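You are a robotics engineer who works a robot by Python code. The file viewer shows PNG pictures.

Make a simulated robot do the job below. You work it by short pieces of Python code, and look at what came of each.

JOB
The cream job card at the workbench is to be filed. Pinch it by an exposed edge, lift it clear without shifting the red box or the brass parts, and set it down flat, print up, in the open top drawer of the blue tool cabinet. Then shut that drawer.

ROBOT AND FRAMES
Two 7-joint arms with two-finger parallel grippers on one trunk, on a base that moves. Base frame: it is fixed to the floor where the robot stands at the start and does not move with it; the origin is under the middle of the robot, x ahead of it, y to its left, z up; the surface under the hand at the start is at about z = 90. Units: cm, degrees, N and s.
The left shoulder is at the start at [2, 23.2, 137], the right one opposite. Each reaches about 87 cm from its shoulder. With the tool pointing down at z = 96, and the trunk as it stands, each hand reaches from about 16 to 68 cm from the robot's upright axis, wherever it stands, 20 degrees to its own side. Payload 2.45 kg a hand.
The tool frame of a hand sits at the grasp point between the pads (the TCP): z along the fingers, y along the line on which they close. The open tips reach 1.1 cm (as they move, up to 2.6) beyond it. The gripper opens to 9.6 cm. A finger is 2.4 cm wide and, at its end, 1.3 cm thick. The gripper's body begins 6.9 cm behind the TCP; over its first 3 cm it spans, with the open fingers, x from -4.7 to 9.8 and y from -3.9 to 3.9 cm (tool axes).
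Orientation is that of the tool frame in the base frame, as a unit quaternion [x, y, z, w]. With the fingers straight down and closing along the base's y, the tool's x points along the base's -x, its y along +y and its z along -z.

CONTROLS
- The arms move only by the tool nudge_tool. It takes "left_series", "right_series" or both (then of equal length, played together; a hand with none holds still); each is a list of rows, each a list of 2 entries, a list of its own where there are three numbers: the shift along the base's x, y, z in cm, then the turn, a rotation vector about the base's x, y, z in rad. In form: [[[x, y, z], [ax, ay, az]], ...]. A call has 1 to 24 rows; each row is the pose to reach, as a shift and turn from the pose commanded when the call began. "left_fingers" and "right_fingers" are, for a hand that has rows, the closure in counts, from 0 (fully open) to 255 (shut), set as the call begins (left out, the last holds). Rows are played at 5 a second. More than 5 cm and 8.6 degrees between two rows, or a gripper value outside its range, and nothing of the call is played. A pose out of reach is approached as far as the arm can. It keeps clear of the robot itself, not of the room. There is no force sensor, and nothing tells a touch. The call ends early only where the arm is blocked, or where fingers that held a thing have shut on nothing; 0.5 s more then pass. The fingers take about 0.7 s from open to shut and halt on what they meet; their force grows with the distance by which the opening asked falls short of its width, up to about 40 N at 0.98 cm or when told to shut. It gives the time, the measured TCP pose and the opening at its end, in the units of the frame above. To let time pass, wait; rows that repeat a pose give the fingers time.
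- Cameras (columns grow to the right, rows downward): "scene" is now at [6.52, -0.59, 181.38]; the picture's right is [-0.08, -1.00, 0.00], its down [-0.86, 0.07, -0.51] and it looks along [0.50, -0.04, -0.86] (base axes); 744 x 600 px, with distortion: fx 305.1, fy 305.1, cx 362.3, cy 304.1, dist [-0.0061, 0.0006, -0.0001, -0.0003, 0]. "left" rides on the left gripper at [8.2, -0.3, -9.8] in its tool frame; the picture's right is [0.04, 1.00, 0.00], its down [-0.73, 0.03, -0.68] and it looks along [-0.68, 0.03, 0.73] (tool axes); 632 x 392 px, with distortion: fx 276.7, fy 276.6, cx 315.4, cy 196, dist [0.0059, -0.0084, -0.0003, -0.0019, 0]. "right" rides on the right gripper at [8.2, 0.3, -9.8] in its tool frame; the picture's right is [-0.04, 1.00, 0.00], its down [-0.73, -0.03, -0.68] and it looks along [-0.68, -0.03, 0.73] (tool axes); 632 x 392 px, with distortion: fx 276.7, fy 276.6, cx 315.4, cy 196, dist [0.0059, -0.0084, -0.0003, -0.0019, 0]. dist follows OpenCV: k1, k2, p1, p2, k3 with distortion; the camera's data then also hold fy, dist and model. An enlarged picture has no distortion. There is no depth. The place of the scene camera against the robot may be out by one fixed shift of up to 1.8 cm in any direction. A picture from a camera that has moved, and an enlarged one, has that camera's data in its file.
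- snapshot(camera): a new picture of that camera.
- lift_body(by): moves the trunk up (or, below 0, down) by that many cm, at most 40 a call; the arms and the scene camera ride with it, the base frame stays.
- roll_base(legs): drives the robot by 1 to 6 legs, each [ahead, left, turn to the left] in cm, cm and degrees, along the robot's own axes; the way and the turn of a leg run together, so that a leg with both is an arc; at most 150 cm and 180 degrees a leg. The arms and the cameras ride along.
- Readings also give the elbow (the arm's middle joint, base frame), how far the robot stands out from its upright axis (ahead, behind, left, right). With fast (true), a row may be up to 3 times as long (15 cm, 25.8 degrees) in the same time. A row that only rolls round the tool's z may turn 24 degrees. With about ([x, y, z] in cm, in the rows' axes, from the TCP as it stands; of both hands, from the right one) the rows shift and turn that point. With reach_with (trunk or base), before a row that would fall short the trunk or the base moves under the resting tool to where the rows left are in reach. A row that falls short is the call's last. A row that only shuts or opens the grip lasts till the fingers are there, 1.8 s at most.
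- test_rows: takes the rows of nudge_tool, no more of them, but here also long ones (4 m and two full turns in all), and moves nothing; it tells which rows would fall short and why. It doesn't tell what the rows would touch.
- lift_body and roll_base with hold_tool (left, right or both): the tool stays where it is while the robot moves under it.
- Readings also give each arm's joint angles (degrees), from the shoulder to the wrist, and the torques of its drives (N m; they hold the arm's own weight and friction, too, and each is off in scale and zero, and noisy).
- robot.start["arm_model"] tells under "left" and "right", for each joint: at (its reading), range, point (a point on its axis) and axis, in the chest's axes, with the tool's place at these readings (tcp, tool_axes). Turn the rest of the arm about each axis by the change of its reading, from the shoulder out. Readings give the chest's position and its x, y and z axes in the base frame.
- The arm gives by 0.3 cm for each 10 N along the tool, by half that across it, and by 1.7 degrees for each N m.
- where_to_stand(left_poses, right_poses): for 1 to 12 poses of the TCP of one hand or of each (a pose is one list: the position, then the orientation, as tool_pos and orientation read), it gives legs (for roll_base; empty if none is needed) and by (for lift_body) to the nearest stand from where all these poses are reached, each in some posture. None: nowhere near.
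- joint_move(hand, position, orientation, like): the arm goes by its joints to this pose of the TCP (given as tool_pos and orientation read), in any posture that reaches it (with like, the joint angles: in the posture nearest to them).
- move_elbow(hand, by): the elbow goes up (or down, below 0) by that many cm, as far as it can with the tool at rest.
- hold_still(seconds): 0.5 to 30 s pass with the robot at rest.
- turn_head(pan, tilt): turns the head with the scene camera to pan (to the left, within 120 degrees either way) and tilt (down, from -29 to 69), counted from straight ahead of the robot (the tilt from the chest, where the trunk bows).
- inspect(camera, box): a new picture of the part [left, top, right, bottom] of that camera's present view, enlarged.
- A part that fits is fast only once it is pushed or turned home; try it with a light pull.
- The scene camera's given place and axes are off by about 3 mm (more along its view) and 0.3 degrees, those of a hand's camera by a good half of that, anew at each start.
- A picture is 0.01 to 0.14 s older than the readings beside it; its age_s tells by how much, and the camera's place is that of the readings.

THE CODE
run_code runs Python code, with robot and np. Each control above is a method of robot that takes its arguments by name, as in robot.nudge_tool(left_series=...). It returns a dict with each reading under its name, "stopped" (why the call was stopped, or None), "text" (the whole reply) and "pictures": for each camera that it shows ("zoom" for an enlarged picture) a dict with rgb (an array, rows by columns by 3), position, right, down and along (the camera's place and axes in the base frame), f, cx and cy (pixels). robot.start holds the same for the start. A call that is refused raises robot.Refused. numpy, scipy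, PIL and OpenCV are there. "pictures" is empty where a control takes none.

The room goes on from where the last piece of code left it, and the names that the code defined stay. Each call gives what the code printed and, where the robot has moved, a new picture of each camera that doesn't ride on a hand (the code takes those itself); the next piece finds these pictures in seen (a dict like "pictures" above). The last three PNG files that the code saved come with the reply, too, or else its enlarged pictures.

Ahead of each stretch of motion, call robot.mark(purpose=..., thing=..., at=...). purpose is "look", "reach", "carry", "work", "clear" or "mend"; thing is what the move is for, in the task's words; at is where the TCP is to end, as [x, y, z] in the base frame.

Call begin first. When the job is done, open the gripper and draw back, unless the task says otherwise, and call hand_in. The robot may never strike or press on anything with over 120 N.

Request:
begin()

```text
The code runs in /workdir/runs/start0.
time_s: 0.0
left_tool_pos: [56.33, 19.84, 116.89]
left_orientation: [-0.001, 1.0, -0.001, -0.001]
left_opening: 9.6
left_joint angles: [82.2, 34.8, -76.2, 82.0, 82.1, -98.1, 46.0]
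left_joint torques: [17.88, -0.72, 9.88, 0.54, -0.03, -0.05, 0.01]
left_elbow: [31.94, 40.46, 133.79]
right_tool_pos: [57.74, -24.18, 110.84]
right_orientation: [0.0, 1.0, -0.001, 0.001]
right_opening: 9.62
right_joint angles: [53.9, 22.4, -31.4, 77.2, 42.7, -115.7, 25.3]
right_joint torques: [20.02, 1.39, 5.02, 4.59, 0.08, 0.18, -0.08]
right_elbow: [29.9, -34.8, 120.11]
trunk travel left (down, up): [-53.7, 3.0]
robot x, y, heading: [-0.18, -0.11, -0.0]
stands out: [62.9, 27.5, 48.0, 42.7]
chest position: [0.64, 0.09, 137.01]
chest axes: [[1.0, 0.0, -0.0052], [0.0, 1.0, -0.0001], [0.0052, 0.0001, 1.0]]
head pan, tilt: [-4.6, 59.3]
at 0 s; pictures: scene
```

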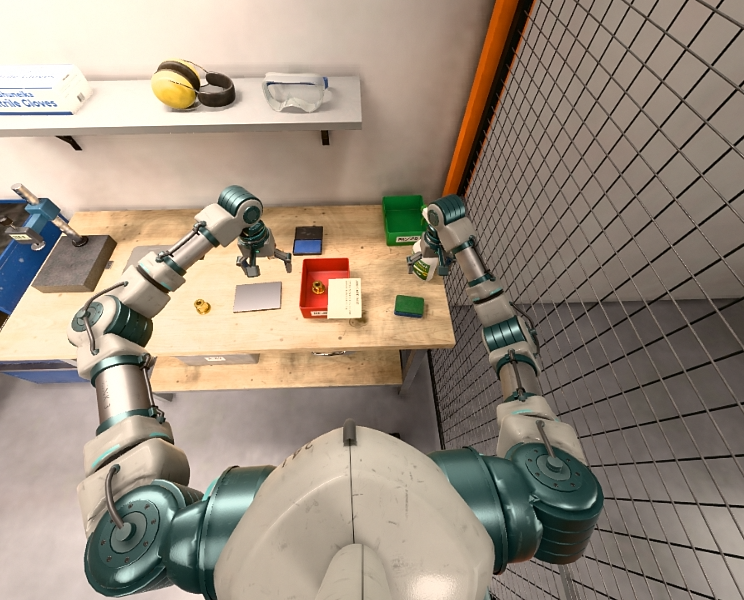

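```python
import json
from PIL import Image
print({k:v for k,v in robot.start.items() if k not in('pictures','text')})
r=robot.inspect(camera="scene",box=[280,240,400,340])
z=r['pictures']['zoom']; print({k:v for k,v in z.items() if k!='rgb'}, z['rgb'].shape)
Z0=z
r=robot.inspect(camera="scene",box=[0,150,250,400])
S0=robot.start['pictures']['scene']; print({k:v for k,v in S0.items() if k!='rgb'})
```

```text
{'stopped': None, 'time_s': 0.0, 'left_tool_pos': [56.33, 19.84, 116.89], 'left_orientation': [-0.001, 1.0, -0.001, -0.001], 'left_opening': 9.6, 'left_joint angles': [82.2, 34.8, -76.2, 82.0, 82.1, -98.1, 46.0], 'left_joint torques': [17.88, -0.72, 9.88, 0.54, -0.03, -0.05, 0.01], 'left_elbow': [31.94, 40.46, 133.79], 'right_tool_pos': [57.74, -24.18, 110.84], 'right_orientation': [0.0, 1.0, -0.001, 0.001], 'right_opening': 9.62, 'right_joint angles': [53.9, 22.4, -31.4, 77.2, 42.7, -115.7, 25.3], 'right_joint torques': [20.02, 1.39, 5.02, 4.59, 0.08, 0.18, -0.08], 'right_elbow': [29.9, -34.8, 120.11], 'trunk travel left (down, up)': [-53.7, 3.0], 'robot x, y, heading': [-0.18, -0.11, -0.0], 'stands out': [62.9, 27.5, 48.0, 42.7], 'chest position': [0.64, 0.09, 137.01], 'chest axes': [[1.0, 0.0, -0.0052], [0.0, 1.0, -0.0001], [0.0052, 0.0001, 1.0]], 'head pan, tilt': [-4.6, 59.3], 'arm_model': {'left': {'at': [82.2, 34.78, -76.19, 82.03, 82.12, -98.14, 45.96], 'range': [[-66.0, 170.0], [-23.0, 147.0], [-147.0, 147.0], [2.0, 144.0], [-164.0, 164.0], [-115.0, 115.0], [-172.0, 172.0]], 'point': [[1.36, 16.13, 0.13], [1.36, 23.23, 0.13], [9.75, 29.1, -0.98], [31.07, 40.38, -3.07], [40.25, 35.23, -1.97], [55.07, 19.91, 1.21], [55.12, 19.92, -4.29]], 'axis': [[0.0, -1.0, -0.0001], [0.1312, -0.0001, 0.9914], [-0.8143, -0.5704, 0.1077], [0.0076, -0.196, -0.9806], [-0.6878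, 0.7108, -0.1474], [-0.718, -0.696, -0.0063], [-0.0087, -0.0001, 1.0]], 'slides': [False, False, False, False, False, False, False], 'tcp': [55.25, 19.92, -19.45], 'tool_axes': [[-1.0, -0.0013, -0.0087], [-0.0013, 1.0, 0.0001], [0.0087, 0.0001, -1.0]]}, 'right': {'at': [53.85, 22.44, -31.38, 77.24, 42.74, -115.74, 25.27], 'range': [[-66.0, 170.0], [-23.0, 147.0], [-147.0, 147.0], [2.0, 144.0], [-164.0, 164.0], [-115.0, 115.0], [-172.0, 172.0]], 'point': [[1.36, -16.15, 0.13], [1.36, -23.25, 0.13], [9.07, -27.18, -5.45], [29.08, -34.89, -16.72], [39.07, -32.44, -14.23], [56.53, -24.14, -4.72], [56.58, -24.15, -10.22]], 'axis': [[0.0, -1.0, -0.0001], [-0.5861, 0.0001, -0.8103], [0.7489, -0.3817, -0.5417], [0.0412, -0.7891, 0.6129], [0.8104, 0.3851, 0.4414], [0.4269, -0.9043, 0.0053], [0.0094, -0.0014, -1.0]], 'slides': [False, False, False, False, False, False, False], 'tcp': [56.72, -24.17, -25.38], 'tool_axes': [[-1.0, 0.0, -0.0094], [0.0, 1.0, -0.0014], [0.0094, -0.0014, -1.0]]}}}
{'position': array([  6.52,  -0.59, 181.38]), 'right': array([-7.950e-02, -9.968e-01,  5.000e-04]), 'down': array([-0.8598,  0.0683, -0.506 ]), 'along': array([ 0.5043, -0.0406, -0.8625]), 'f': 1838.0, 'cx': 506.0, 'cy': 386.4, 'age_s': 0.034} (603, 744, 3)
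{'position': array([  6.52,  -0.59, 181.38]), 'right': array([-7.950e-02, -9.968e-01,  5.000e-04]), 'down': array([-0.8598,  0.0683, -0.506 ]), 'along': array([ 0.5043, -0.0406, -0.8625]), 'f': 305.1, 'cx': 362.3, 'cy': 304.1, 'fy': 305.1, 'dist': array([-0.0061,  0.0006, -0.0001, -0.0003,  0.    ]), 'model': 'radial', 'age_s': 0.034}
at 0 s; pictures: 002_zoom.png, 003_zoom.png
```

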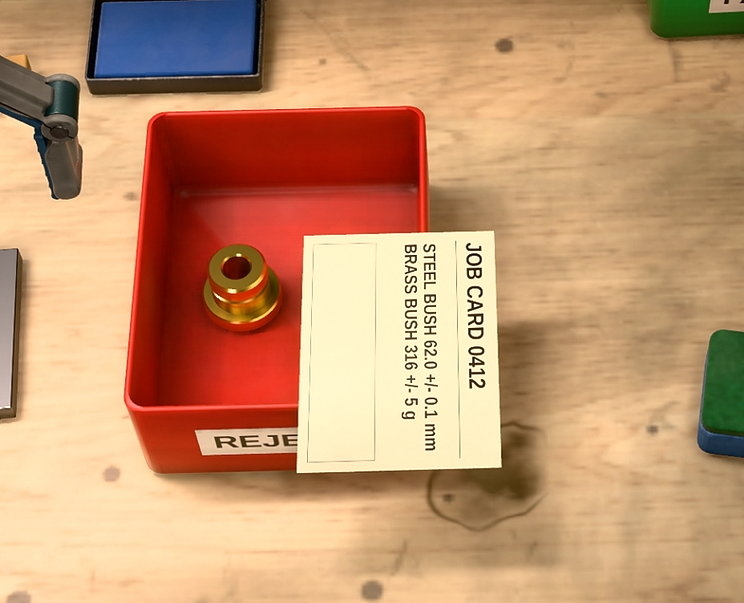

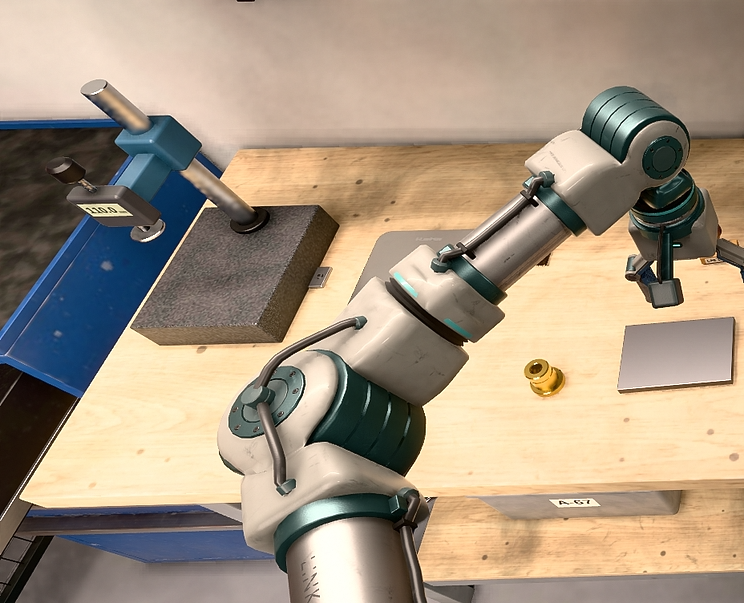

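```python
def save(p,name): Image.fromarray(p['rgb']).save(name)
def meta(p): return {k:(np.round(v,4).tolist() if hasattr(v,'shape') else v) for k,v in p.items() if k!='rgb'}
L0=robot.snapshot(camera="left")['pictures']['left']; R0=robot.snapshot(camera="right")['pictures']['right']
print(meta(L0),meta(R0))
for p,n in((L0,'l0.png'),(R0,'r0.png')):
    Image.fromarray(p['rgb']).resize((1264,784),Image.LANCZOS).save(n)
```

```text
{'position': [48.07, 19.55, 126.53], 'right': [-0.0404, 0.9991, 0.0004], 'down': [0.7341, 0.0295, 0.6784], 'along': [0.6778, 0.0277, -0.7348], 'f': 276.7, 'cx': 315.4, 'cy': 196.0, 'fy': 276.6, 'dist': [0.0059, -0.0084, -0.0003, -0.0019, 0.0], 'model': 'radial', 'age_s': 0.017} {'position': [49.55, -23.84, 120.75], 'right': [0.0409, 0.9992, -0.0016], 'down': [0.7338, -0.029, 0.6788], 'along': [0.6781, -0.029, -0.7344], 'f': 276.7, 'cx': 315.4, 'cy': 196.0, 'fy': 276.6, 'dist': [0.0059, -0.0084, -0.0003, -0.0019, 0.0], 'model': 'radial', 'age_s': 0.023}
at 0 s; pictures: l0.png, r0.png
```

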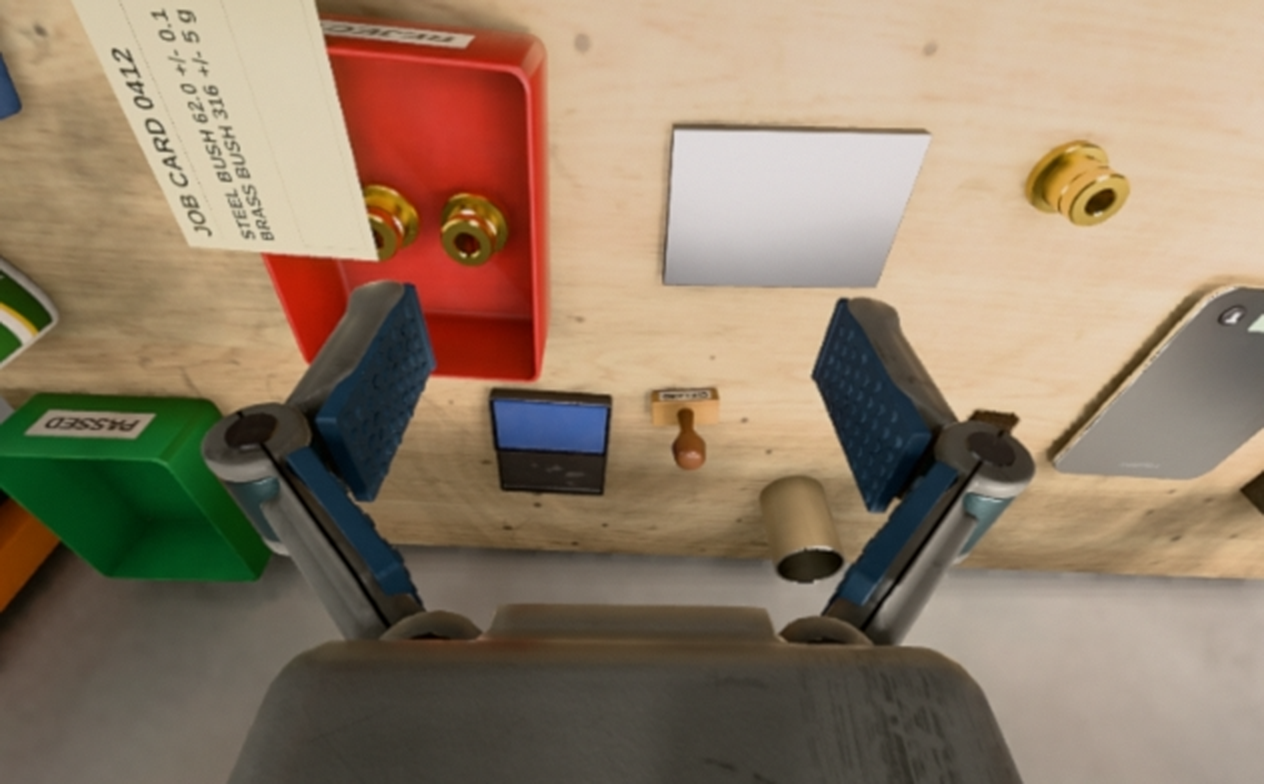

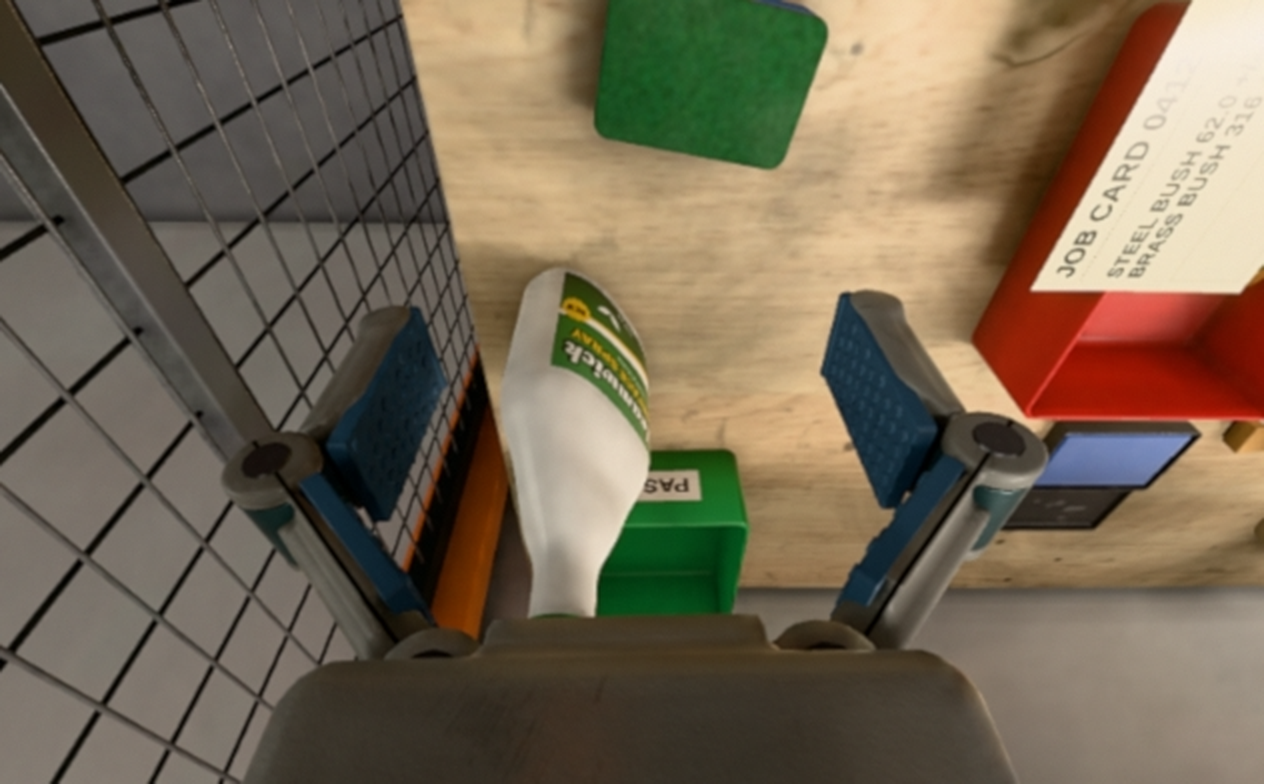

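```python
import cv2
from scipy.spatial.transform import Rotation as Rot
def ray(p,u,v):
    if 'dist' in p:
        K=np.array([[p['f'],0,p['cx']],[0,p.get('fy',p['f']),p['cy']],[0,0,1.]])
        x,y=cv2.undistortPoints(np.array([[[u,v]]],float),K,np.array(p['dist'],float))[0,0]
    else: x,y=(u-p['cx'])/p['f'],(v-p['cy'])/p['f']
    d=np.array(p['along'])+x*np.array(p['right'])+y*np.array(p['down'])
    return np.array(p['position'],float),d/np.linalg.norm(d)
def onz(p,u,v,z):
    o,d=ray(p,u,v); return o+d*(z-o[2])/d[2]
def onax(p,u,v,ax,val):
    o,d=ray(p,u,v); return o+d*(val-o[ax])/d[ax]
def tri(obs):
    A=np.zeros((3,3));b=np.zeros(3);rs=[ray(*o) for o in obs]
    for o,d in rs:
        M=np.eye(3)-np.outer(d,d);A+=M;b+=M@o
    X=np.linalg.solve(A,b)
    return X.round(2),[round(float(np.linalg.norm(np.cross(X-o,d))),2) for o,d in rs]
def proj(p,X):
    q=np.array(X,float)-np.array(p['position']);c=np.array([q@p['right'],q@p['down'],q@p['along']])
    if 'dist' in p:
        K=np.array([[p['f'],0,p['cx']],[0,p.get('fy',p['f']),p['cy']],[0,0,1.]])
        return cv2.projectPoints(c[None],np.zeros(3),np.zeros(3),K,np.array(p['dist'],float))[0][0,0]
    return np.array([p['cx']+p['f']*c[0]/c[2],p['cy']+p['f']*c[1]/c[2]])
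# far-left, far-right corners of the card
print(tri([(Z0,303.5,236),(L0,378/2-.25,261/2-.25),(R0,1241/2-.25,293/2-.25)]))
print(tri([(Z0,494.5,231),(L0,189/2-.25,247/2-.25),(R0,1032/2-.25,290/2-.25)]))
robot.mark(purpose="look",thing="blue tool cabinet",at=[56.33,19.84,116.89])
r=robot.turn_head(pan=60,tilt=45)
print(r['text'])
```

```text
(array([65.39,  5.62, 97.73]), [0.52, 0.48, 0.16])
(array([64.85, -4.89, 97.78]), [0.51, 0.43, 0.17])
time_s: 1.8
left_tool_pos: [56.33, 19.86, 116.89]
left_orientation: [-0.001, 1.0, -0.001, -0.001]
left_opening: 9.6
left_joint angles: [82.2, 34.8, -76.2, 82.0, 82.1, -98.2, 45.9]
left_joint torques: [17.77, -1.09, 9.85, 0.59, -0.01, -0.05, 0.0]
left_elbow: [31.94, 40.46, 133.79]
right_tool_pos: [57.73, -24.14, 110.82]
right_orientation: [0.0, 1.0, -0.001, 0.0]
right_opening: 9.62
right_joint angles: [53.9, 22.4, -31.4, 77.2, 42.7, -115.8, 25.3]
right_joint torques: [20.17, 1.28, 5.26, 4.68, 0.1, 0.14, -0.05]
right_elbow: [29.63, -34.88, 120.15]
trunk travel left (down, up): [-53.7, 3.0]
robot x, y, heading: [-0.18, -0.11, -0.0]
stands out: [62.9, 27.5, 48.1, 42.6]
chest position: [0.64, 0.1, 137.01]
chest axes: [[1.0, 0.0, -0.0052], [0.0, 1.0, -0.0001], [0.0052, 0.0001, 1.0]]
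head pan, tilt: [60.0, 45.0]
at 2 s; pictures: scene
```

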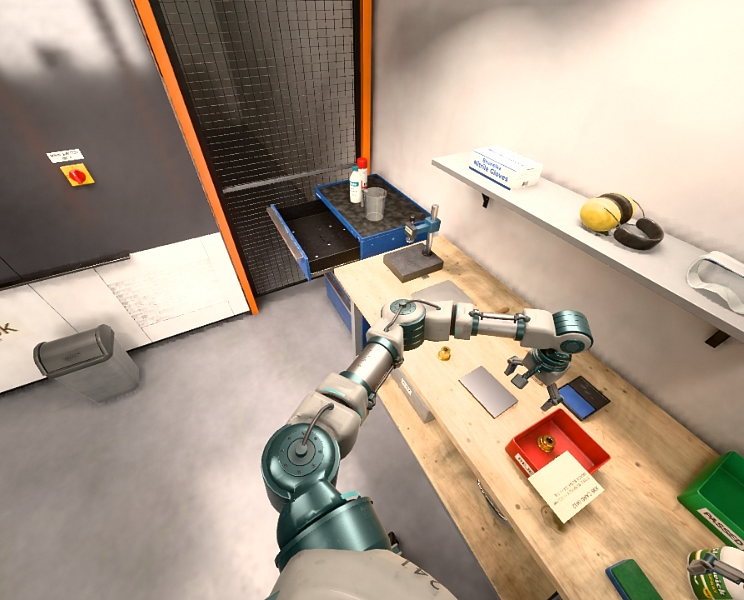

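```python
S1=seen['scene'];print(meta(S1))
Z1=robot.inspect(camera="scene",box=[250,150,450,340])['pictures']['zoom'];print(meta(Z1),Z1['rgb'].shape)
Z2=robot.inspect(camera="scene",box=[490,400,630,530])['pictures']['zoom'];print(meta(Z2),Z2['rgb'].shape)
Z3=robot.inspect(camera="scene",box=[255,185,375,290])['pictures']['zoom'];print(meta(Z3),Z3['rgb'].shape)
```

```text
{'position': [3.59, 8.17, 183.54], 'right': [0.866, -0.5001, -0.0039], 'down': [-0.357, -0.6126, -0.7052], 'along': [0.3502, 0.6121, -0.709], 'f': 305.1, 'cx': 362.3, 'cy': 304.1, 'fy': 305.1, 'dist': [-0.0061, 0.0006, -0.0001, -0.0003, 0.0], 'model': 'radial', 'age_s': 0.014}
{'position': [3.59, 8.17, 183.54], 'right': [0.866, -0.5001, -0.0039], 'down': [-0.357, -0.6126, -0.7052], 'along': [0.3502, 0.6121, -0.709], 'f': 966.6, 'cx': 410.8, 'cy': 489.0, 'age_s': 0.014} (603, 744, 3)
{'position': [3.59, 8.17, 183.54], 'right': [0.866, -0.5001, -0.0039], 'down': [-0.357, -0.6126, -0.7052], 'along': [0.3502, 0.6121, -0.709], 'f': 1397.2, 'cx': -539.2, 'cy': -440.0, 'age_s': 0.014} (603, 744, 3)
{'position': [3.59, 8.17, 183.54], 'right': [0.866, -0.5001, -0.0039], 'down': [-0.357, -0.6126, -0.7052], 'along': [0.3502, 0.6121, -0.709], 'f': 1750.4, 'cx': 643.6, 'cy': 683.8, 'age_s': 0.014} (603, 744, 3)
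at 2 s; pictures: 008_zoom.png, 009_zoom.png, 010_zoom.png
```

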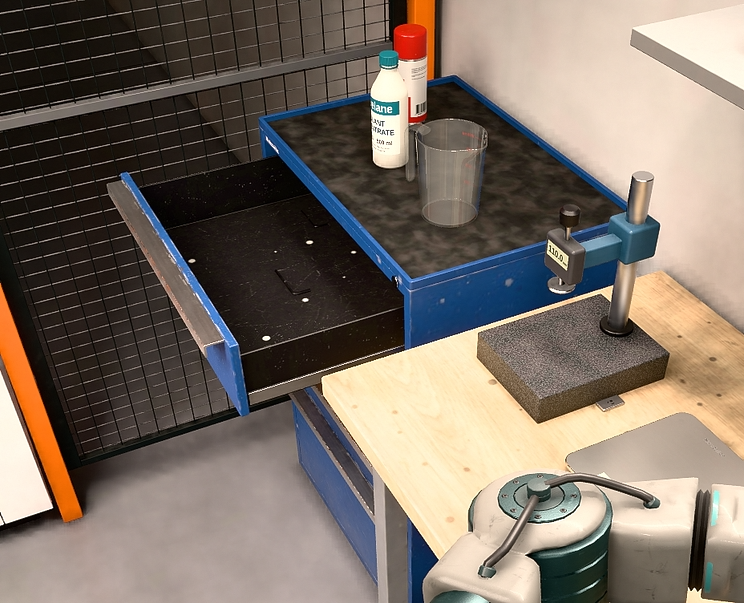

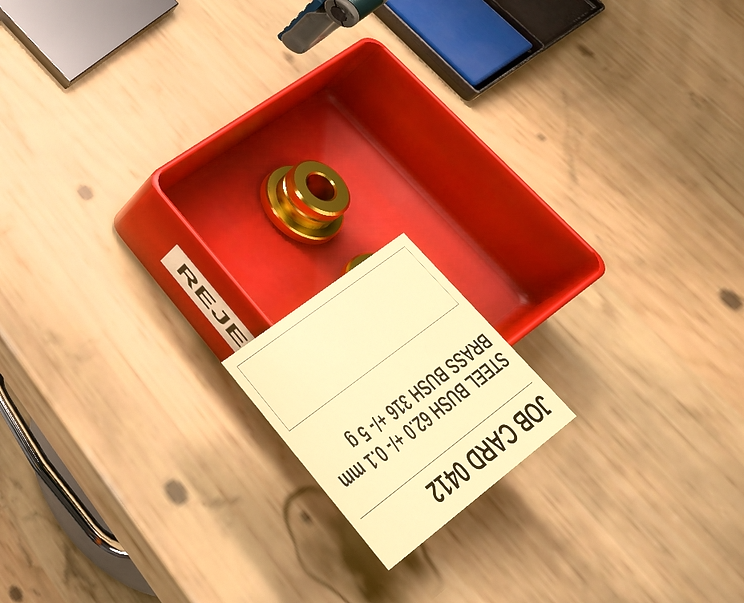

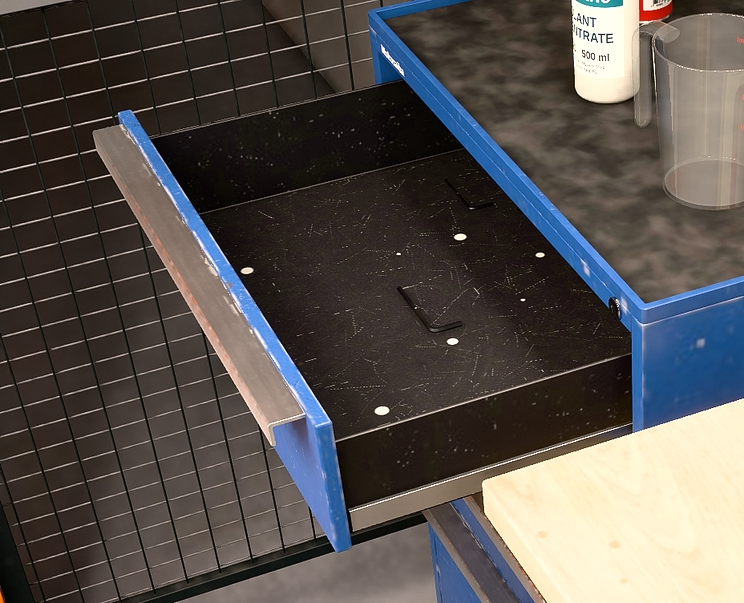

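```python
ZL=robot.inspect(camera="left",box=[30,0,290,200])['pictures']['zoom'];print(meta(ZL),ZL['rgb'].shape)
ZR=robot.inspect(camera="right",box=[440,60,632,240])['pictures']['zoom'];print(meta(ZR),ZR['rgb'].shape)
for p,n in((ZL,'zl.png'),(ZR,'zr.png')):
    h,w=p['rgb'].shape[:2]
    Image.fromarray(p['rgb']).resize((2*w,2*h),Image.LANCZOS).save(n)
```

```text
{'position': [48.08, 19.58, 126.54], 'right': [-0.0405, 0.9991, 0.0003], 'down': [0.7349, 0.0296, 0.6776], 'along': [0.677, 0.0276, -0.7355], 'f': 534.9, 'cx': 617.3, 'cy': 381.4, 'age_s': 0.031} (389, 632, 3)
{'position': [49.56, -23.79, 120.74], 'right': [0.0409, 0.9992, -0.0019], 'down': [0.7345, -0.0288, 0.678], 'along': [0.6773, -0.0291, -0.7352], 'f': 589.5, 'cx': -69.7, 'cy': 294.2, 'age_s': 0.037} (389, 632, 3)
at 2 s; pictures: zl.png, zr.png
```

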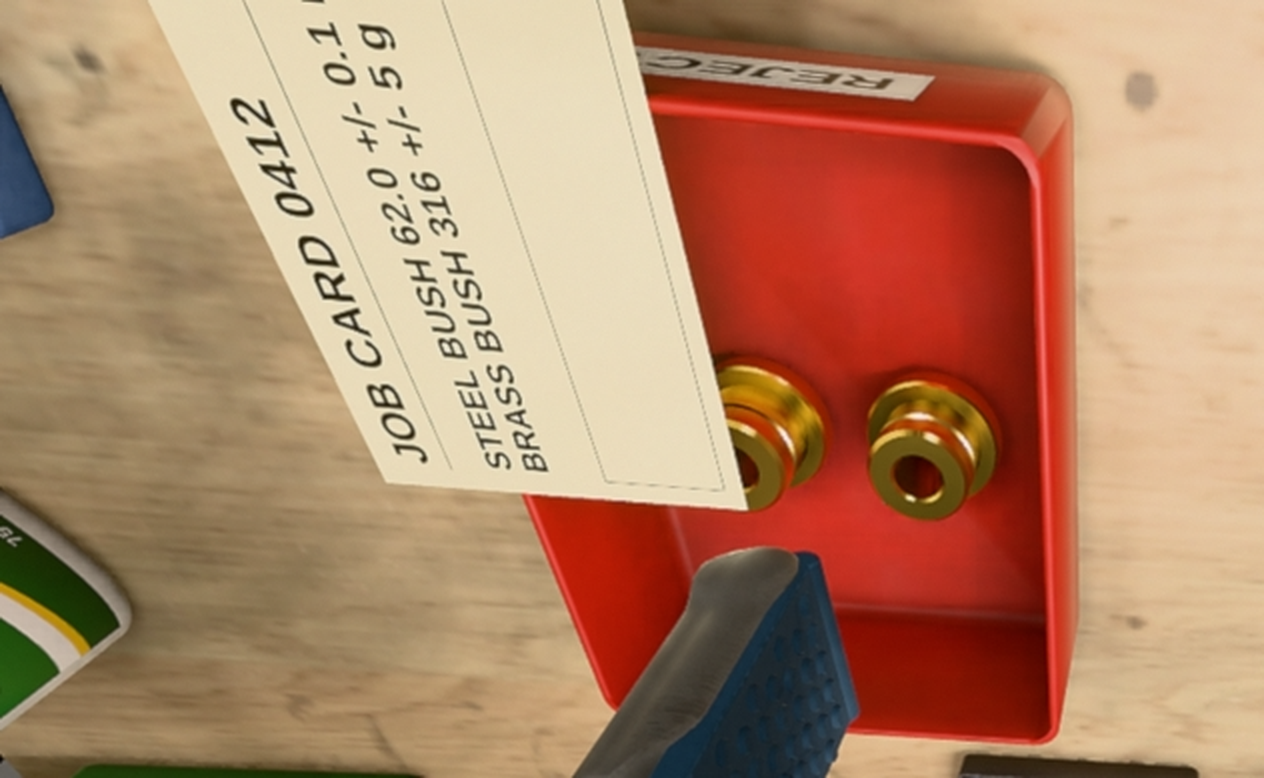

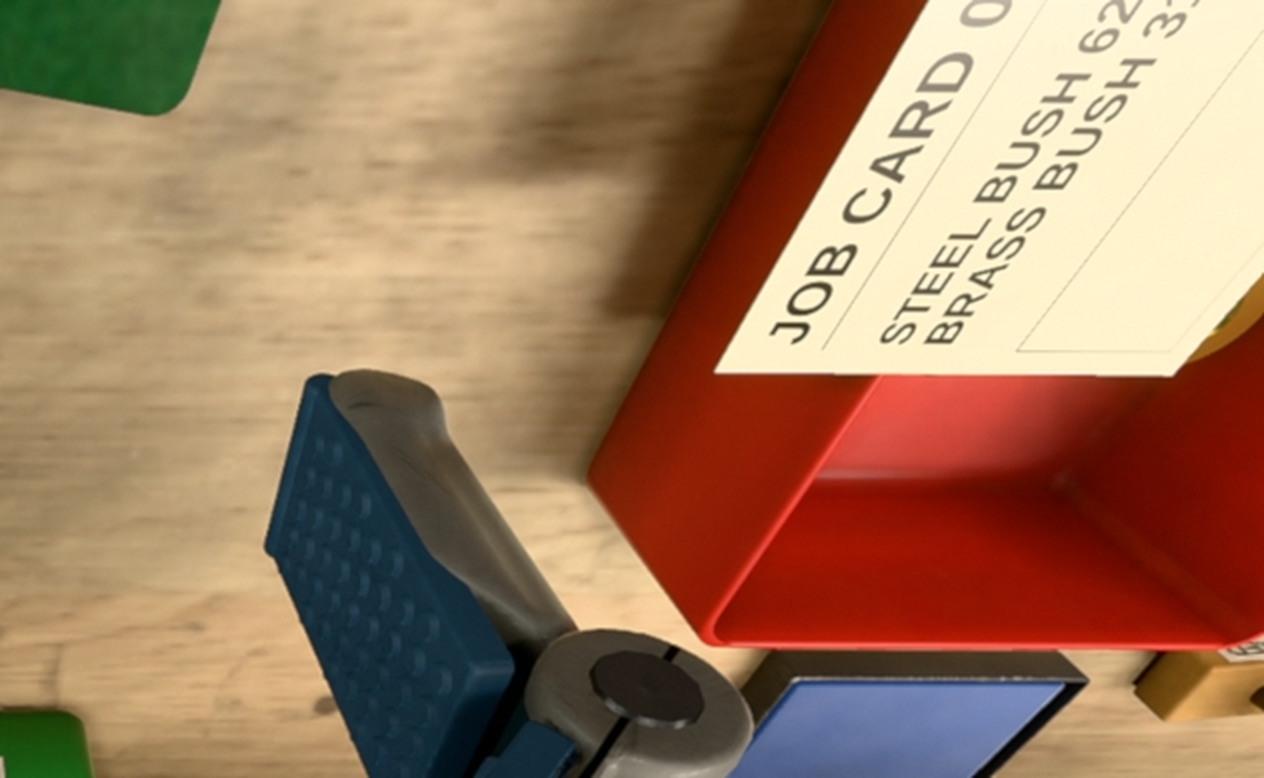

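```python
h=lambda p,u,v:(p,u/2-.25,v/2-.25)
FL,e=tri([h(ZL,748,511),h(ZR,1172,377)]);print(FL,e)
FR,e=tri([h(ZL,386,482),h(ZR,714,373)]);print(FR,e,np.linalg.norm(FL-FR))
for n,p,c in(('Z0',Z0,[(303.5,236),(494.5,231),(501.5,467),(296.5,473)]),('Z2',Z2,[(404,233),(576,417),(389,570.5),(220.5,362)])):
    P=np.array([onz(p,u,v,97.8) for u,v in c]);print(n,P.round(2),np.linalg.norm(P-np.roll(P,1,0),axis=1))
# inner frame corner on card
print(tri([h(ZL,606,481),h(ZR,1017,351)]), onz(Z0,376,243,97.8))
# table knot 
print('knot',tri([h(ZL,1141,90),(Z0,111,474),(Z2,85,192)]), onz(*h(ZL,1141,90),90),onz(Z0,111,474,90),onz(Z2,85,192,90))
print('knot',tri([h(ZL,87,59),h(R0,856,48)]), onz(Z0,653,429,90))
print('rim',[onz(Z0,u,v,97.7).round(1) for u,v in[(124,410),(150,111),(425,105),(300,410)]])
print('foot',[onz(Z0,u,v,90).round(1) for u,v in[(150,473),(296,471)]])
print('bench edge',[onz(S0,u,v,90).round(1) for u,v in[(455,345),(200,353),(10,360)]],onz(Z3,483,480,90))
print('sponge',[onz(S0,u,v,93).round(1) for u,v in[(395,295),(424,298),(423,313),(394,310)]])
```

```text
[65.25  5.44 97.53] [0.22, 0.22]
[64.7  -5.05 97.56] [0.23, 0.23] 10.504451437366923
Z0 [[65.9   5.89 97.8 ]
 [65.4  -4.68 97.8 ]
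 [50.62 -3.91 97.8 ]
 [51.11  6.6  97.8 ]] [14.81348437 10.58114833 14.80253585 10.52178241]
Z2 [[65.8   6.49 97.8 ]
 [65.19 -4.03 97.8 ]
 [50.43 -3.28 97.8 ]
 [50.93  7.29 97.8 ]] [14.89410109 10.53508966 14.78690183 10.5850494 ]
(array([64.41,  1.49, 97.54]), [0.22, 0.22]) [65.11373587  1.90544361 97.8       ]
knot (array([54.43, 17.46, 92.76]), [0.18, 0.39, 0.55]) [54.93646209 17.09856912 90.        ] [56.02759879 17.637594   90.        ] [55.87752398 18.3059367  90.        ]
knot (array([ 55.63, -13.34,  90.02]), [0.23, 0.23]) [ 56.48741648 -13.00197496  90.        ]
rim [array([55.6, 15.5, 97.7]), array([75.5, 14.5, 97.7]), array([74.7, -1.3, 97.7]), array([54.9,  6.3, 97.7])]
foot [array([55.9, 15.5, 90. ]), array([55.4,  7.3, 90. ])]
bench edge [array([ 42.4, -33.5,  90. ]), array([46.1, 47.9, 90. ]), array([ 48.4, 107.4,  90. ])] [ 50.21699143 117.05393164  90.        ]
sponge [array([ 60.9, -16.2,  93. ]), array([ 58.9, -25.9,  93. ]), array([ 53.2, -24.5,  93. ]), array([ 55.1, -15.1,  93. ])]
at 2 s; pictures: none, as the robot has not moved
```

```python
import os
print(os.listdir('.'))
im=Image.open('003_zoom.png');print(im.info)
for zt in (90,95,100,105):
    print(zt,'cab top',[onz(Z1,u,v,zt).round(1).tolist() for u,v in[(410,282),(260,118),(455,76)]])
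for zt in (85,90,95,100):
    print(zt,'drawer front top',[onz(Z3,u,v,zt).round(1).tolist() for u,v in[(331,421),(131,111)]],'side',[onz(Z3,u,v,zt-1.5).round(1).tolist() for u,v in[(337,441),(630,354),(404,80)]])
print('fence floor',[onz(S1,u,v,0).round(0).tolist() for u,v in[(255,314),(300,283),(0,396),(137,349),(100,403),(138,385)]])
print('right fence floor',[onz(S0,u,v,0).round(0).tolist() for u,v in[(430,370),(443,450)]])
print('bench',[onz(Z1,u,v,90).round(1).tolist() for u,v in[(322,377),(662,271)]])
```

```text
['now.json', '.link', '.new', '.mark', '.shown', 'l0.png', 'printed.txt', 'zr.png', 'pics', 'r0.png', 'zl.png']
Traceback (most recent call last):
  File "code7", line 3, in <module>
    im=Image.open('003_zoom.png');print(im.info)
FileNotFoundError: [Errno 2] No such file or directory: '003_zoom.png'
at 2 s; pictures: none, as the robot has not moved
```

```python
for zt in (90,95,100,105):
    print(zt,'cab top',[onz(Z1,u,v,zt).round(1).tolist() for u,v in[(410,282),(260,118),(455,76)]])
for zt in (85,90,95,100):
    print(zt,'drawer front top',[onz(Z3,u,v,zt).round(1).tolist() for u,v in[(331,421),(131,111)]],'side',[onz(Z3,u,v,zt-1.5).round(1).tolist() for u,v in[(337,441),(630,354),(404,80)]])
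print('fence floor',[onz(S1,u,v,0).round(0).tolist() for u,v in[(255,314),(300,283),(0,396),(137,349),(100,403),(138,385)]])
print('right fence floor',[onz(S0,u,v,0).round(0).tolist() for u,v in[(430,370),(443,450)]])
print('bench',[onz(Z1,u,v,90).round(1).tolist() for u,v in[(322,377),(662,271)]])
Z4=robot.inspect(camera="scene",box=[290,230,400,360])['pictures']['zoom']
Z5=robot.inspect(camera="scene",box=[330,340,600,600])['pictures']['zoom']
```

```text
90 cab top [[75.0, 132.8, 90.0], [78.8, 205.9, 90.0], [128.0, 203.3, 90.0]]
95 cab top [[71.2, 126.2, 95.0], [74.8, 195.3, 95.0], [121.3, 192.9, 95.0]]
100 cab top [[67.4, 119.5, 100.0], [70.8, 184.8, 100.0], [114.7, 182.5, 100.0]]
105 cab top [[63.5, 112.9, 105.0], [66.8, 174.2, 105.0], [108.0, 172.0, 105.0]]
85 drawer front top [[44.3, 137.9, 85.0], [47.7, 206.3, 85.0]] side [[44.2, 136.8, 83.5], [74.9, 135.2, 83.5], [79.9, 200.0, 83.5]]
90 drawer front top [[42.3, 131.4, 90.0], [45.4, 196.2, 90.0]] side [[42.2, 130.3, 88.5], [71.3, 128.8, 88.5], [76.1, 190.4, 88.5]]
95 drawer front top [[40.2, 124.8, 95.0], [43.2, 186.1, 95.0]] side [[40.2, 123.9, 93.5], [67.8, 122.5, 93.5], [72.3, 180.8, 93.5]]
100 drawer front top [[38.1, 118.2, 100.0], [41.0, 176.1, 100.0]] side [[38.1, 117.5, 98.5], [64.2, 116.1, 98.5], [68.4, 171.2, 98.5]]
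fence floor [[12.0, 201.0, 0.0], [59.0, 219.0, 0.0], [-155.0, 213.0, 0.0], [-74.0, 210.0, 0.0], [-97.0, 174.0, 0.0], [-75.0, 176.0, -0.0]]
right fence floor [[63.0, -47.0, 0.0], [18.0, -45.0, 0.0]]
bench [[50.1, 116.9, 90.0], [114.9, 113.5, 90.0]]
at 2 s; pictures: 013_zoom.png, 014_zoom.png
```

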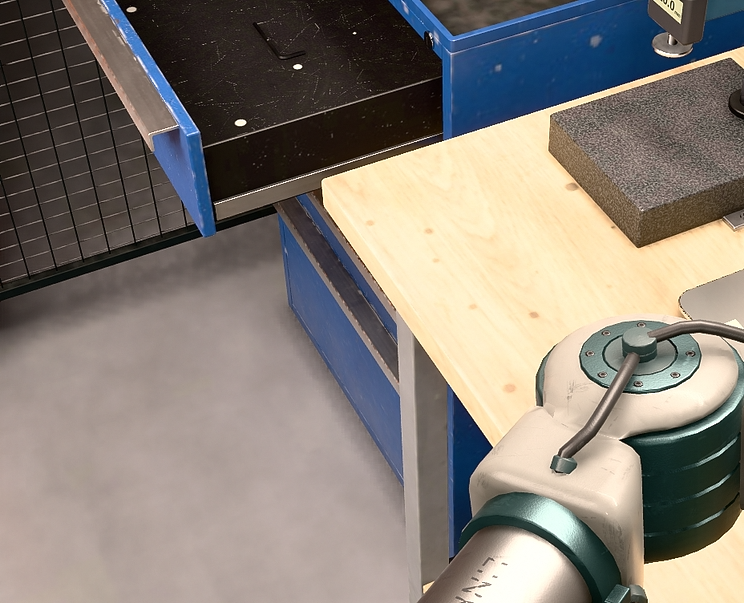

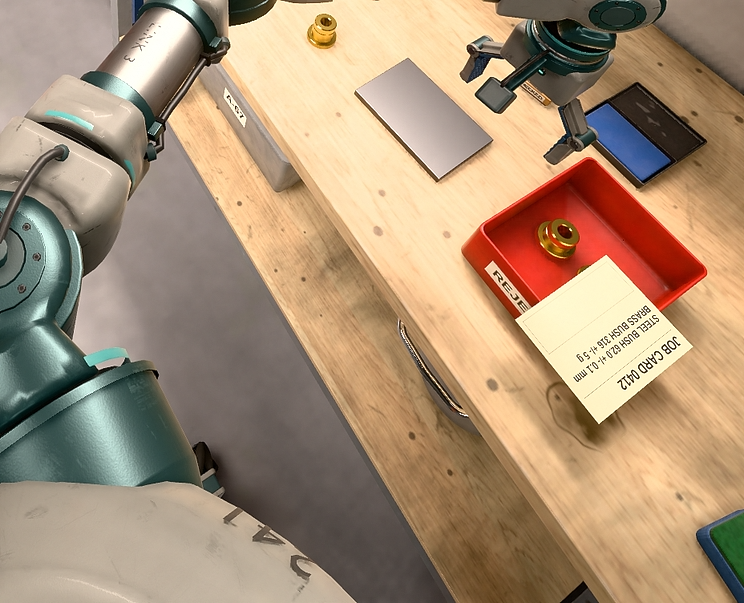

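```python
from scipy.spatial.transform import Slerp
from scipy.optimize import least_squares
AM=robot.start['arm_model']
def fk(q,st,hand='left'):
    m=AM[hand];R=np.eye(3);t=np.zeros(3);pts=[]
    for i in range(7):
        p=np.array(m['point'][i]);a=np.array(m['axis'][i]);a=a/np.linalg.norm(a)
        pts.append(R@p+t)
        Ri=Rot.from_rotvec(a*np.radians(q[i]-m['at'][i])).as_matrix()
        t=R@(p-Ri@p)+t;R=R@Ri
    C=np.array(st['chest axes']).T;c=np.array(st['chest position'])
    return C@(R@np.array(m['tcp'])+t)+c, Rot.from_matrix(C@R@np.array(m['tool_axes']).T), np.array([C@p+c for p in pts])
def ik(P,Rg,q0,st,hand='left',w=0.003):
    rg=np.array(AM[hand]['range'])
    def f(q):
        p,R,_=fk(q,st,hand);return np.r_[p-P,30*(R*Rg.inv()).as_rotvec(),w*(q-q0)]
    s=least_squares(f,np.clip(q0,rg[:,0]+.1,rg[:,1]-.1),bounds=(rg[:,0],rg[:,1]))
    return s.x,np.linalg.norm(s.fun[:6])
def ori(yaw,pitch,side=1):
    # tool z: heading yaw, pitched down; tool x (camera) level, to the left (side=1) or right
    y,p=np.radians([yaw,pitch]);z=np.array([np.cos(y)*np.cos(p),np.sin(y)*np.cos(p),-np.sin(p)])
    x=side*np.array([-np.sin(y),np.cos(y),0]);return Rot.from_matrix(np.c_[x,np.cross(z,x),z])
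def pose(st,hand='left'): return np.array(st[hand+'_tool_pos'],float),Rot.from_quat(st[hand+'_orientation'])
def rows(P0,R0,L):
    out=[[(np.array(p)-P0).round(3).tolist(),(R*R0.inv()).as_rotvec().round(5).tolist()] for p,R in L]
    LL=[(P0,R0)]+list(L)
    print('rows',len(L),'max step',max(np.linalg.norm(np.array(a[0])-b[0]) for a,b in zip(LL,LL[1:])).round(2),max(np.degrees((a[1]*b[1].inv()).magnitude()) for a,b in zip(LL,LL[1:])).round(2))
    return out
st=r;P0,Q0=pose(st)
def bez(ps,t):
    ps=[np.array(p,float) for p in ps]
    while len(ps)>1: ps=[a*(1-t)+b*t for a,b in zip(ps,ps[1:])]
    return ps[0]
def ease(n,k=0.5): 
    t=np.arange(1,n+1)/n; return (1-k)*t+k*(3*t*t-2*t**3)
pre=np.array([43.0,1.3,97.8])
plans={}
for side in(1,-1):
    Qg=ori(-2.9,0,side);sl=Slerp([0,1],Rot.concatenate([Q0,Qg]))
    L=[(bez([P0,[48,13,116],[42,3,106],pre],t),sl(t)) for t in ease(19)]
    plans[side]=L
    q=np.array(st['left_joint angles'])
    for i,(p,R) in enumerate(L+[(pre+[7,0,0],Qg)]):
        q,e=ik(p,R,q,st)
        if i%3==0 or i==19:print(side,i,q.round(0),round(e,2),'elbow',fk(q,st)[2][3].round(0),'wrist',fk(q,st)[2][5].round(0))
    print(robot.test_rows(left_series=rows(P0,Q0,L+[(pre+[7,0,0],Qg),(pre+[7,0,8],Qg)]))['text'])
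```

```text
1 0 [ 82.  34. -77.  84.  80. -98.  46.] 0.0 elbow [ 32.  40. 134.] wrist [ 55.  19. 137.]
1 3 [ 82.  34. -82. 100.  69. -98.  52.] 0.0 elbow [ 32.  40. 134.] wrist [ 48.  13. 136.]
1 6 [  82.   30.  -92.  113.   51. -101.   57.] 0.0 elbow [ 33.  38. 133.] wrist [ 39.   6. 131.]
1 9 [  81.   19. -108.  118.   30. -107.   61.] 0.0 elbow [ 35.  32. 131.] wrist [ 31.   2. 122.]
1 12 [  78.    8. -126.  114.   12. -112.   61.] 0.0 elbow [ 35.  25. 128.] wrist [ 25.  -0. 112.]
1 15 [  74.   -2. -141.  104.   -0. -114.   59.] 0.0 elbow [ 34.  20. 125.] wrist [ 23.   1. 104.]
1 18 [  69.   -3. -147.   95.  -12. -113.   53.] 0.0 elbow [ 33.  20. 122.] wrist [22.  2. 98.]
1 19 [  71.   -2. -146.   86.  -11. -101.   54.] 0.0 elbow [ 34.  20. 124.] wrist [29.  2. 98.]
rows 21 max step 8.0 8.01
every row is in reach
-1 0 [ 81.  36. -75.  85.  82. -96.  49.] 0.0 elbow [ 31.  41. 133.] wrist [ 55.  20. 137.]
-1 3 [ 75.  43. -72. 102.  77. -84.  67.] 0.0 elbow [ 28.  45. 131.] wrist [ 48.  20. 136.]
-1 6 [ 64.  48. -70. 120.  57. -71.  93.] 0.0 elbow [ 25.  47. 127.] wrist [ 40.  19. 131.]
-1 9 [ 45.  45. -70. 129.  18. -66. 121.] 0.0 elbow [ 21.  45. 119.] wrist [ 31.  15. 122.]
-1 12 [ 25.  35. -70. 124. -25. -63. 143.] 0.0 elbow [ 16.  41. 111.] wrist [ 26.  11. 112.]
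-1 15 [ 15.  25. -71. 109. -58. -62. 168.] 0.0 elbow [ 11.  35. 106.] wrist [ 23.   6. 104.]
-1 18 [-12.  -0. -36. 100. -90. -32. 172.] 2.4 elbow [ -3.  21. 103.] wrist [ 23.   3. 100.]
-1 19 [ -5.  -6. -29.  91. -90. -25. 172.] 2.12 elbow [  2.  18. 103.] wrist [ 29.   3. 100.]
rows 21 max step 8.0 7.78
left hand would fall short: row 19, 20 (row 19: joint 7 at its end (1 is at the shoulder); short by 1.0 cm and 5.0 degrees; another posture of the arm reaches the last pose; with reach_with the robot looks for a place from which the rows are in reach)
at 2 s; pictures: scene
```

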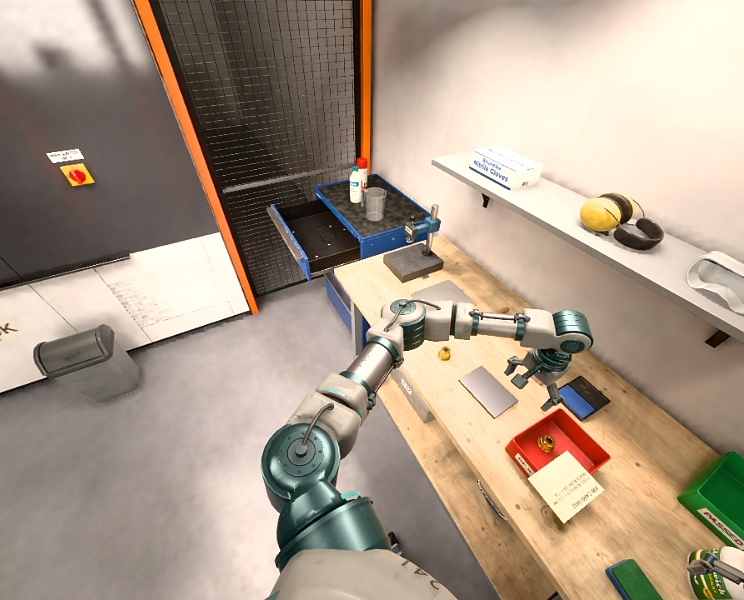

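```python
pre=np.array([45.0,1.25,97.6]);Qg=ori(-2.9,0,1);sl=Slerp([0,1],Rot.concatenate([Q0,Qg]))
L=[(bez([P0,[48,13,116],[43,3,105],pre],t),sl(t)) for t in ease(19)]
robot.mark(purpose="reach",thing="cream job card",at=[50.1,1.0,97.6])
st=robot.nudge_tool(left_series=rows(P0,Q0,L),left_fingers=180)
CP,CQ=pre.copy(),Qg
print(st['text'])
def big(p,n,k=2):
    h_,w_=p['rgb'].shape[:2];Image.fromarray(p['rgb']).resize((k*w_,k*h_),Image.LANCZOS).save(n)
L1=robot.snapshot(camera="left")['pictures']['left'];big(L1,'l1.png');print(meta(L1))
```

```text
rows 19 max step 2.22 8.01
time_s: 6.5
left_tool_pos: [44.86, 1.35, 97.61]
left_orientation: [0.514, 0.487, 0.488, 0.511]
left_opening: 2.76
left_joint angles: [65.6, 3.0, -139.6, 94.4, -21.3, -108.8, 45.1]
left_joint torques: [12.56, -3.06, 6.87, 1.27, -0.87, -0.95, -0.01]
left_elbow: [32.26, 23.06, 120.76]
right_tool_pos: [57.79, -24.3, 110.98]
right_orientation: [0.0, 1.0, 0.0, 0.0]
right_opening: 9.62
right_joint angles: [54.0, 22.3, -31.4, 76.9, 42.7, -115.7, 25.2]
right_joint torques: [20.06, 1.68, 5.17, 4.51, 0.1, 0.17, -0.04]
right_elbow: [29.63, -34.88, 120.15]
left joints allow a turn about the tool's z of: [220.0, -150.0]
trunk travel left (down, up): [-53.7, 3.0]
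robot x, y, heading: [-0.18, -0.11, -0.0]
stands out: [62.9, 27.5, 30.2, 42.7]
chest position: [0.48, -0.14, 136.94]
chest axes: [[1.0, 0.0, -0.0046], [0.0, 1.0, 0.0012], [0.0046, -0.0012, 1.0]]
head pan, tilt: [60.0, 45.0]
{'position': [35.4, 9.94, 97.41], 'right': [0.0024, 0.0372, 0.9994], 'down': [-0.7143, -0.6993, 0.0277], 'along': [0.6998, -0.7139, 0.0248], 'f': 276.7, 'cx': 315.4, 'cy': 196.0, 'fy': 276.6, 'dist': [0.0059, -0.0084, -0.0003, -0.0019, 0.0], 'model': 'radial', 'age_s': 0.027}
at 7 s; pictures: scene, l1.png
```

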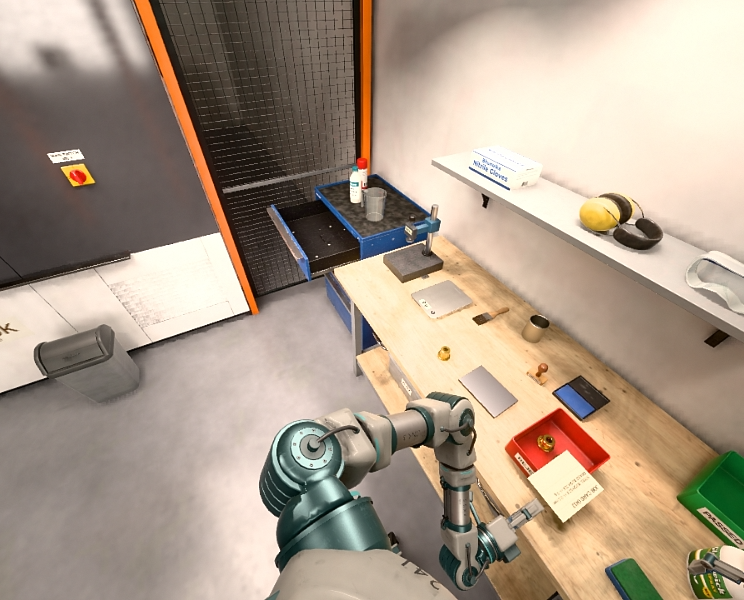

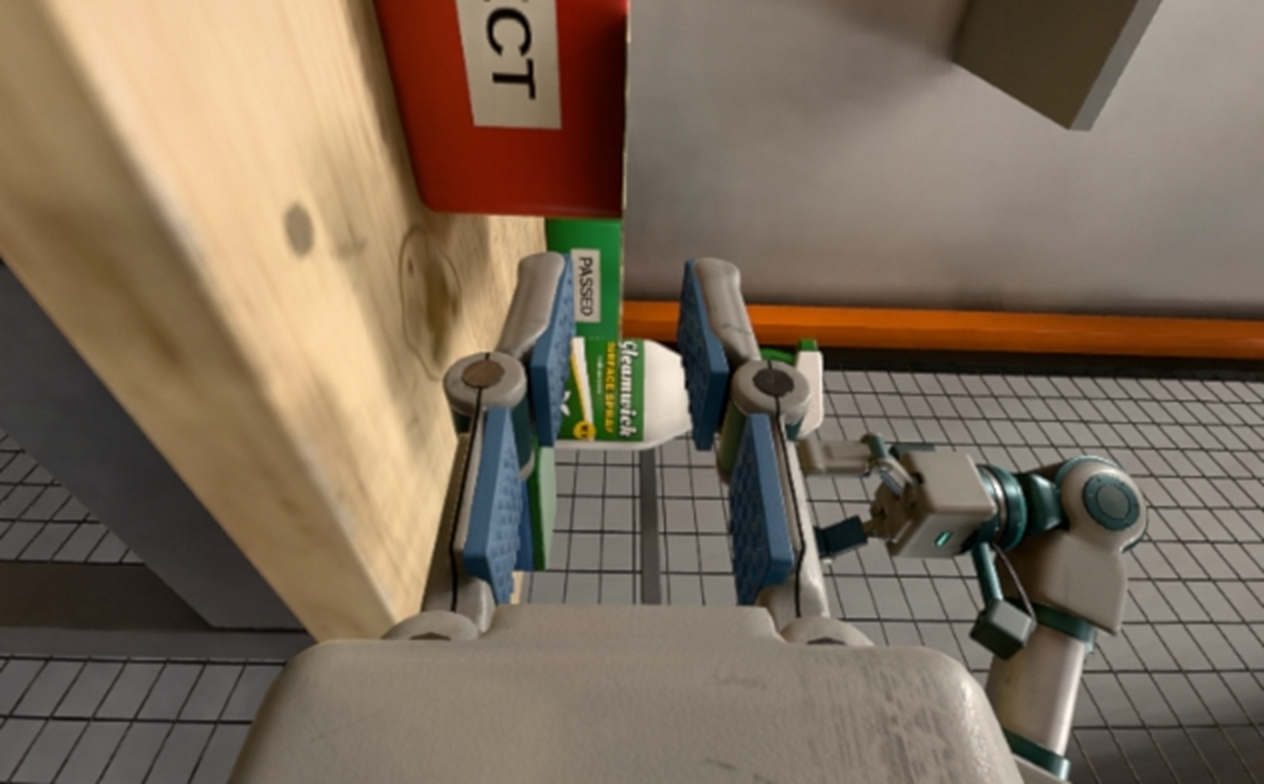

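```python
ZA=robot.inspect(camera="left",box=[200,0,430,240])['pictures']['zoom'];big(ZA,'za.png');print(meta(ZA))
ZB=robot.inspect(camera="scene",box=[480,430,620,570])['pictures']['zoom'];save(ZB,'zb.png');print(meta(ZB))
for X in[(50.45,6.2,97.55),(50.2,1,97.55),(49.95,-4.3,97.55),(50.2,1,97.35),(53.9,-0.7,97.5),(53.9,-0.7,90)]:
    print(X,(proj(ZA,X)*2+.5).round(1))
P,Q=pose(st)
for t in[(1.2,1.38,2.5),(1.2,-1.38,2.5),(1.2,0,2.5)]: print(t,(proj(ZA,P+Q.apply(t))*2+.5).round(1))
```

```text
{'position': [35.4, 9.94, 97.41], 'right': [0.0024, 0.0372, 0.9994], 'down': [-0.7143, -0.6993, 0.0277], 'along': [0.6998, -0.7139, 0.0248], 'f': 448.5, 'cx': 315.8, 'cy': 317.9, 'age_s': 0.027}
{'position': [3.48, 7.93, 183.52], 'right': [0.866, -0.5, -0.0041], 'down': [-0.3565, -0.6117, -0.7062], 'along': [0.3506, 0.6131, -0.708], 'f': 1294.5, 'cx': -430.0, 'cy': -535.3, 'age_s': 0.044}
(50.45, 6.2, 97.55) [634.6  84. ]
(50.2, 1, 97.55) [623.7 405.1]
(49.95, -4.3, 97.55) [616.5 617.3]
(50.2, 1, 97.35) [613.  404.7]
(53.9, -0.7, 97.5) [620.7 384.3]
(53.9, -0.7, 90) [290.3 372.9]
(1.2, 1.38, 2.5) [718.3 423.3]
(1.2, -1.38, 2.5) [538.7 416.8]
(1.2, 0, 2.5) [628.8 420.1]
at 7 s; pictures: za.png, zb.png
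```

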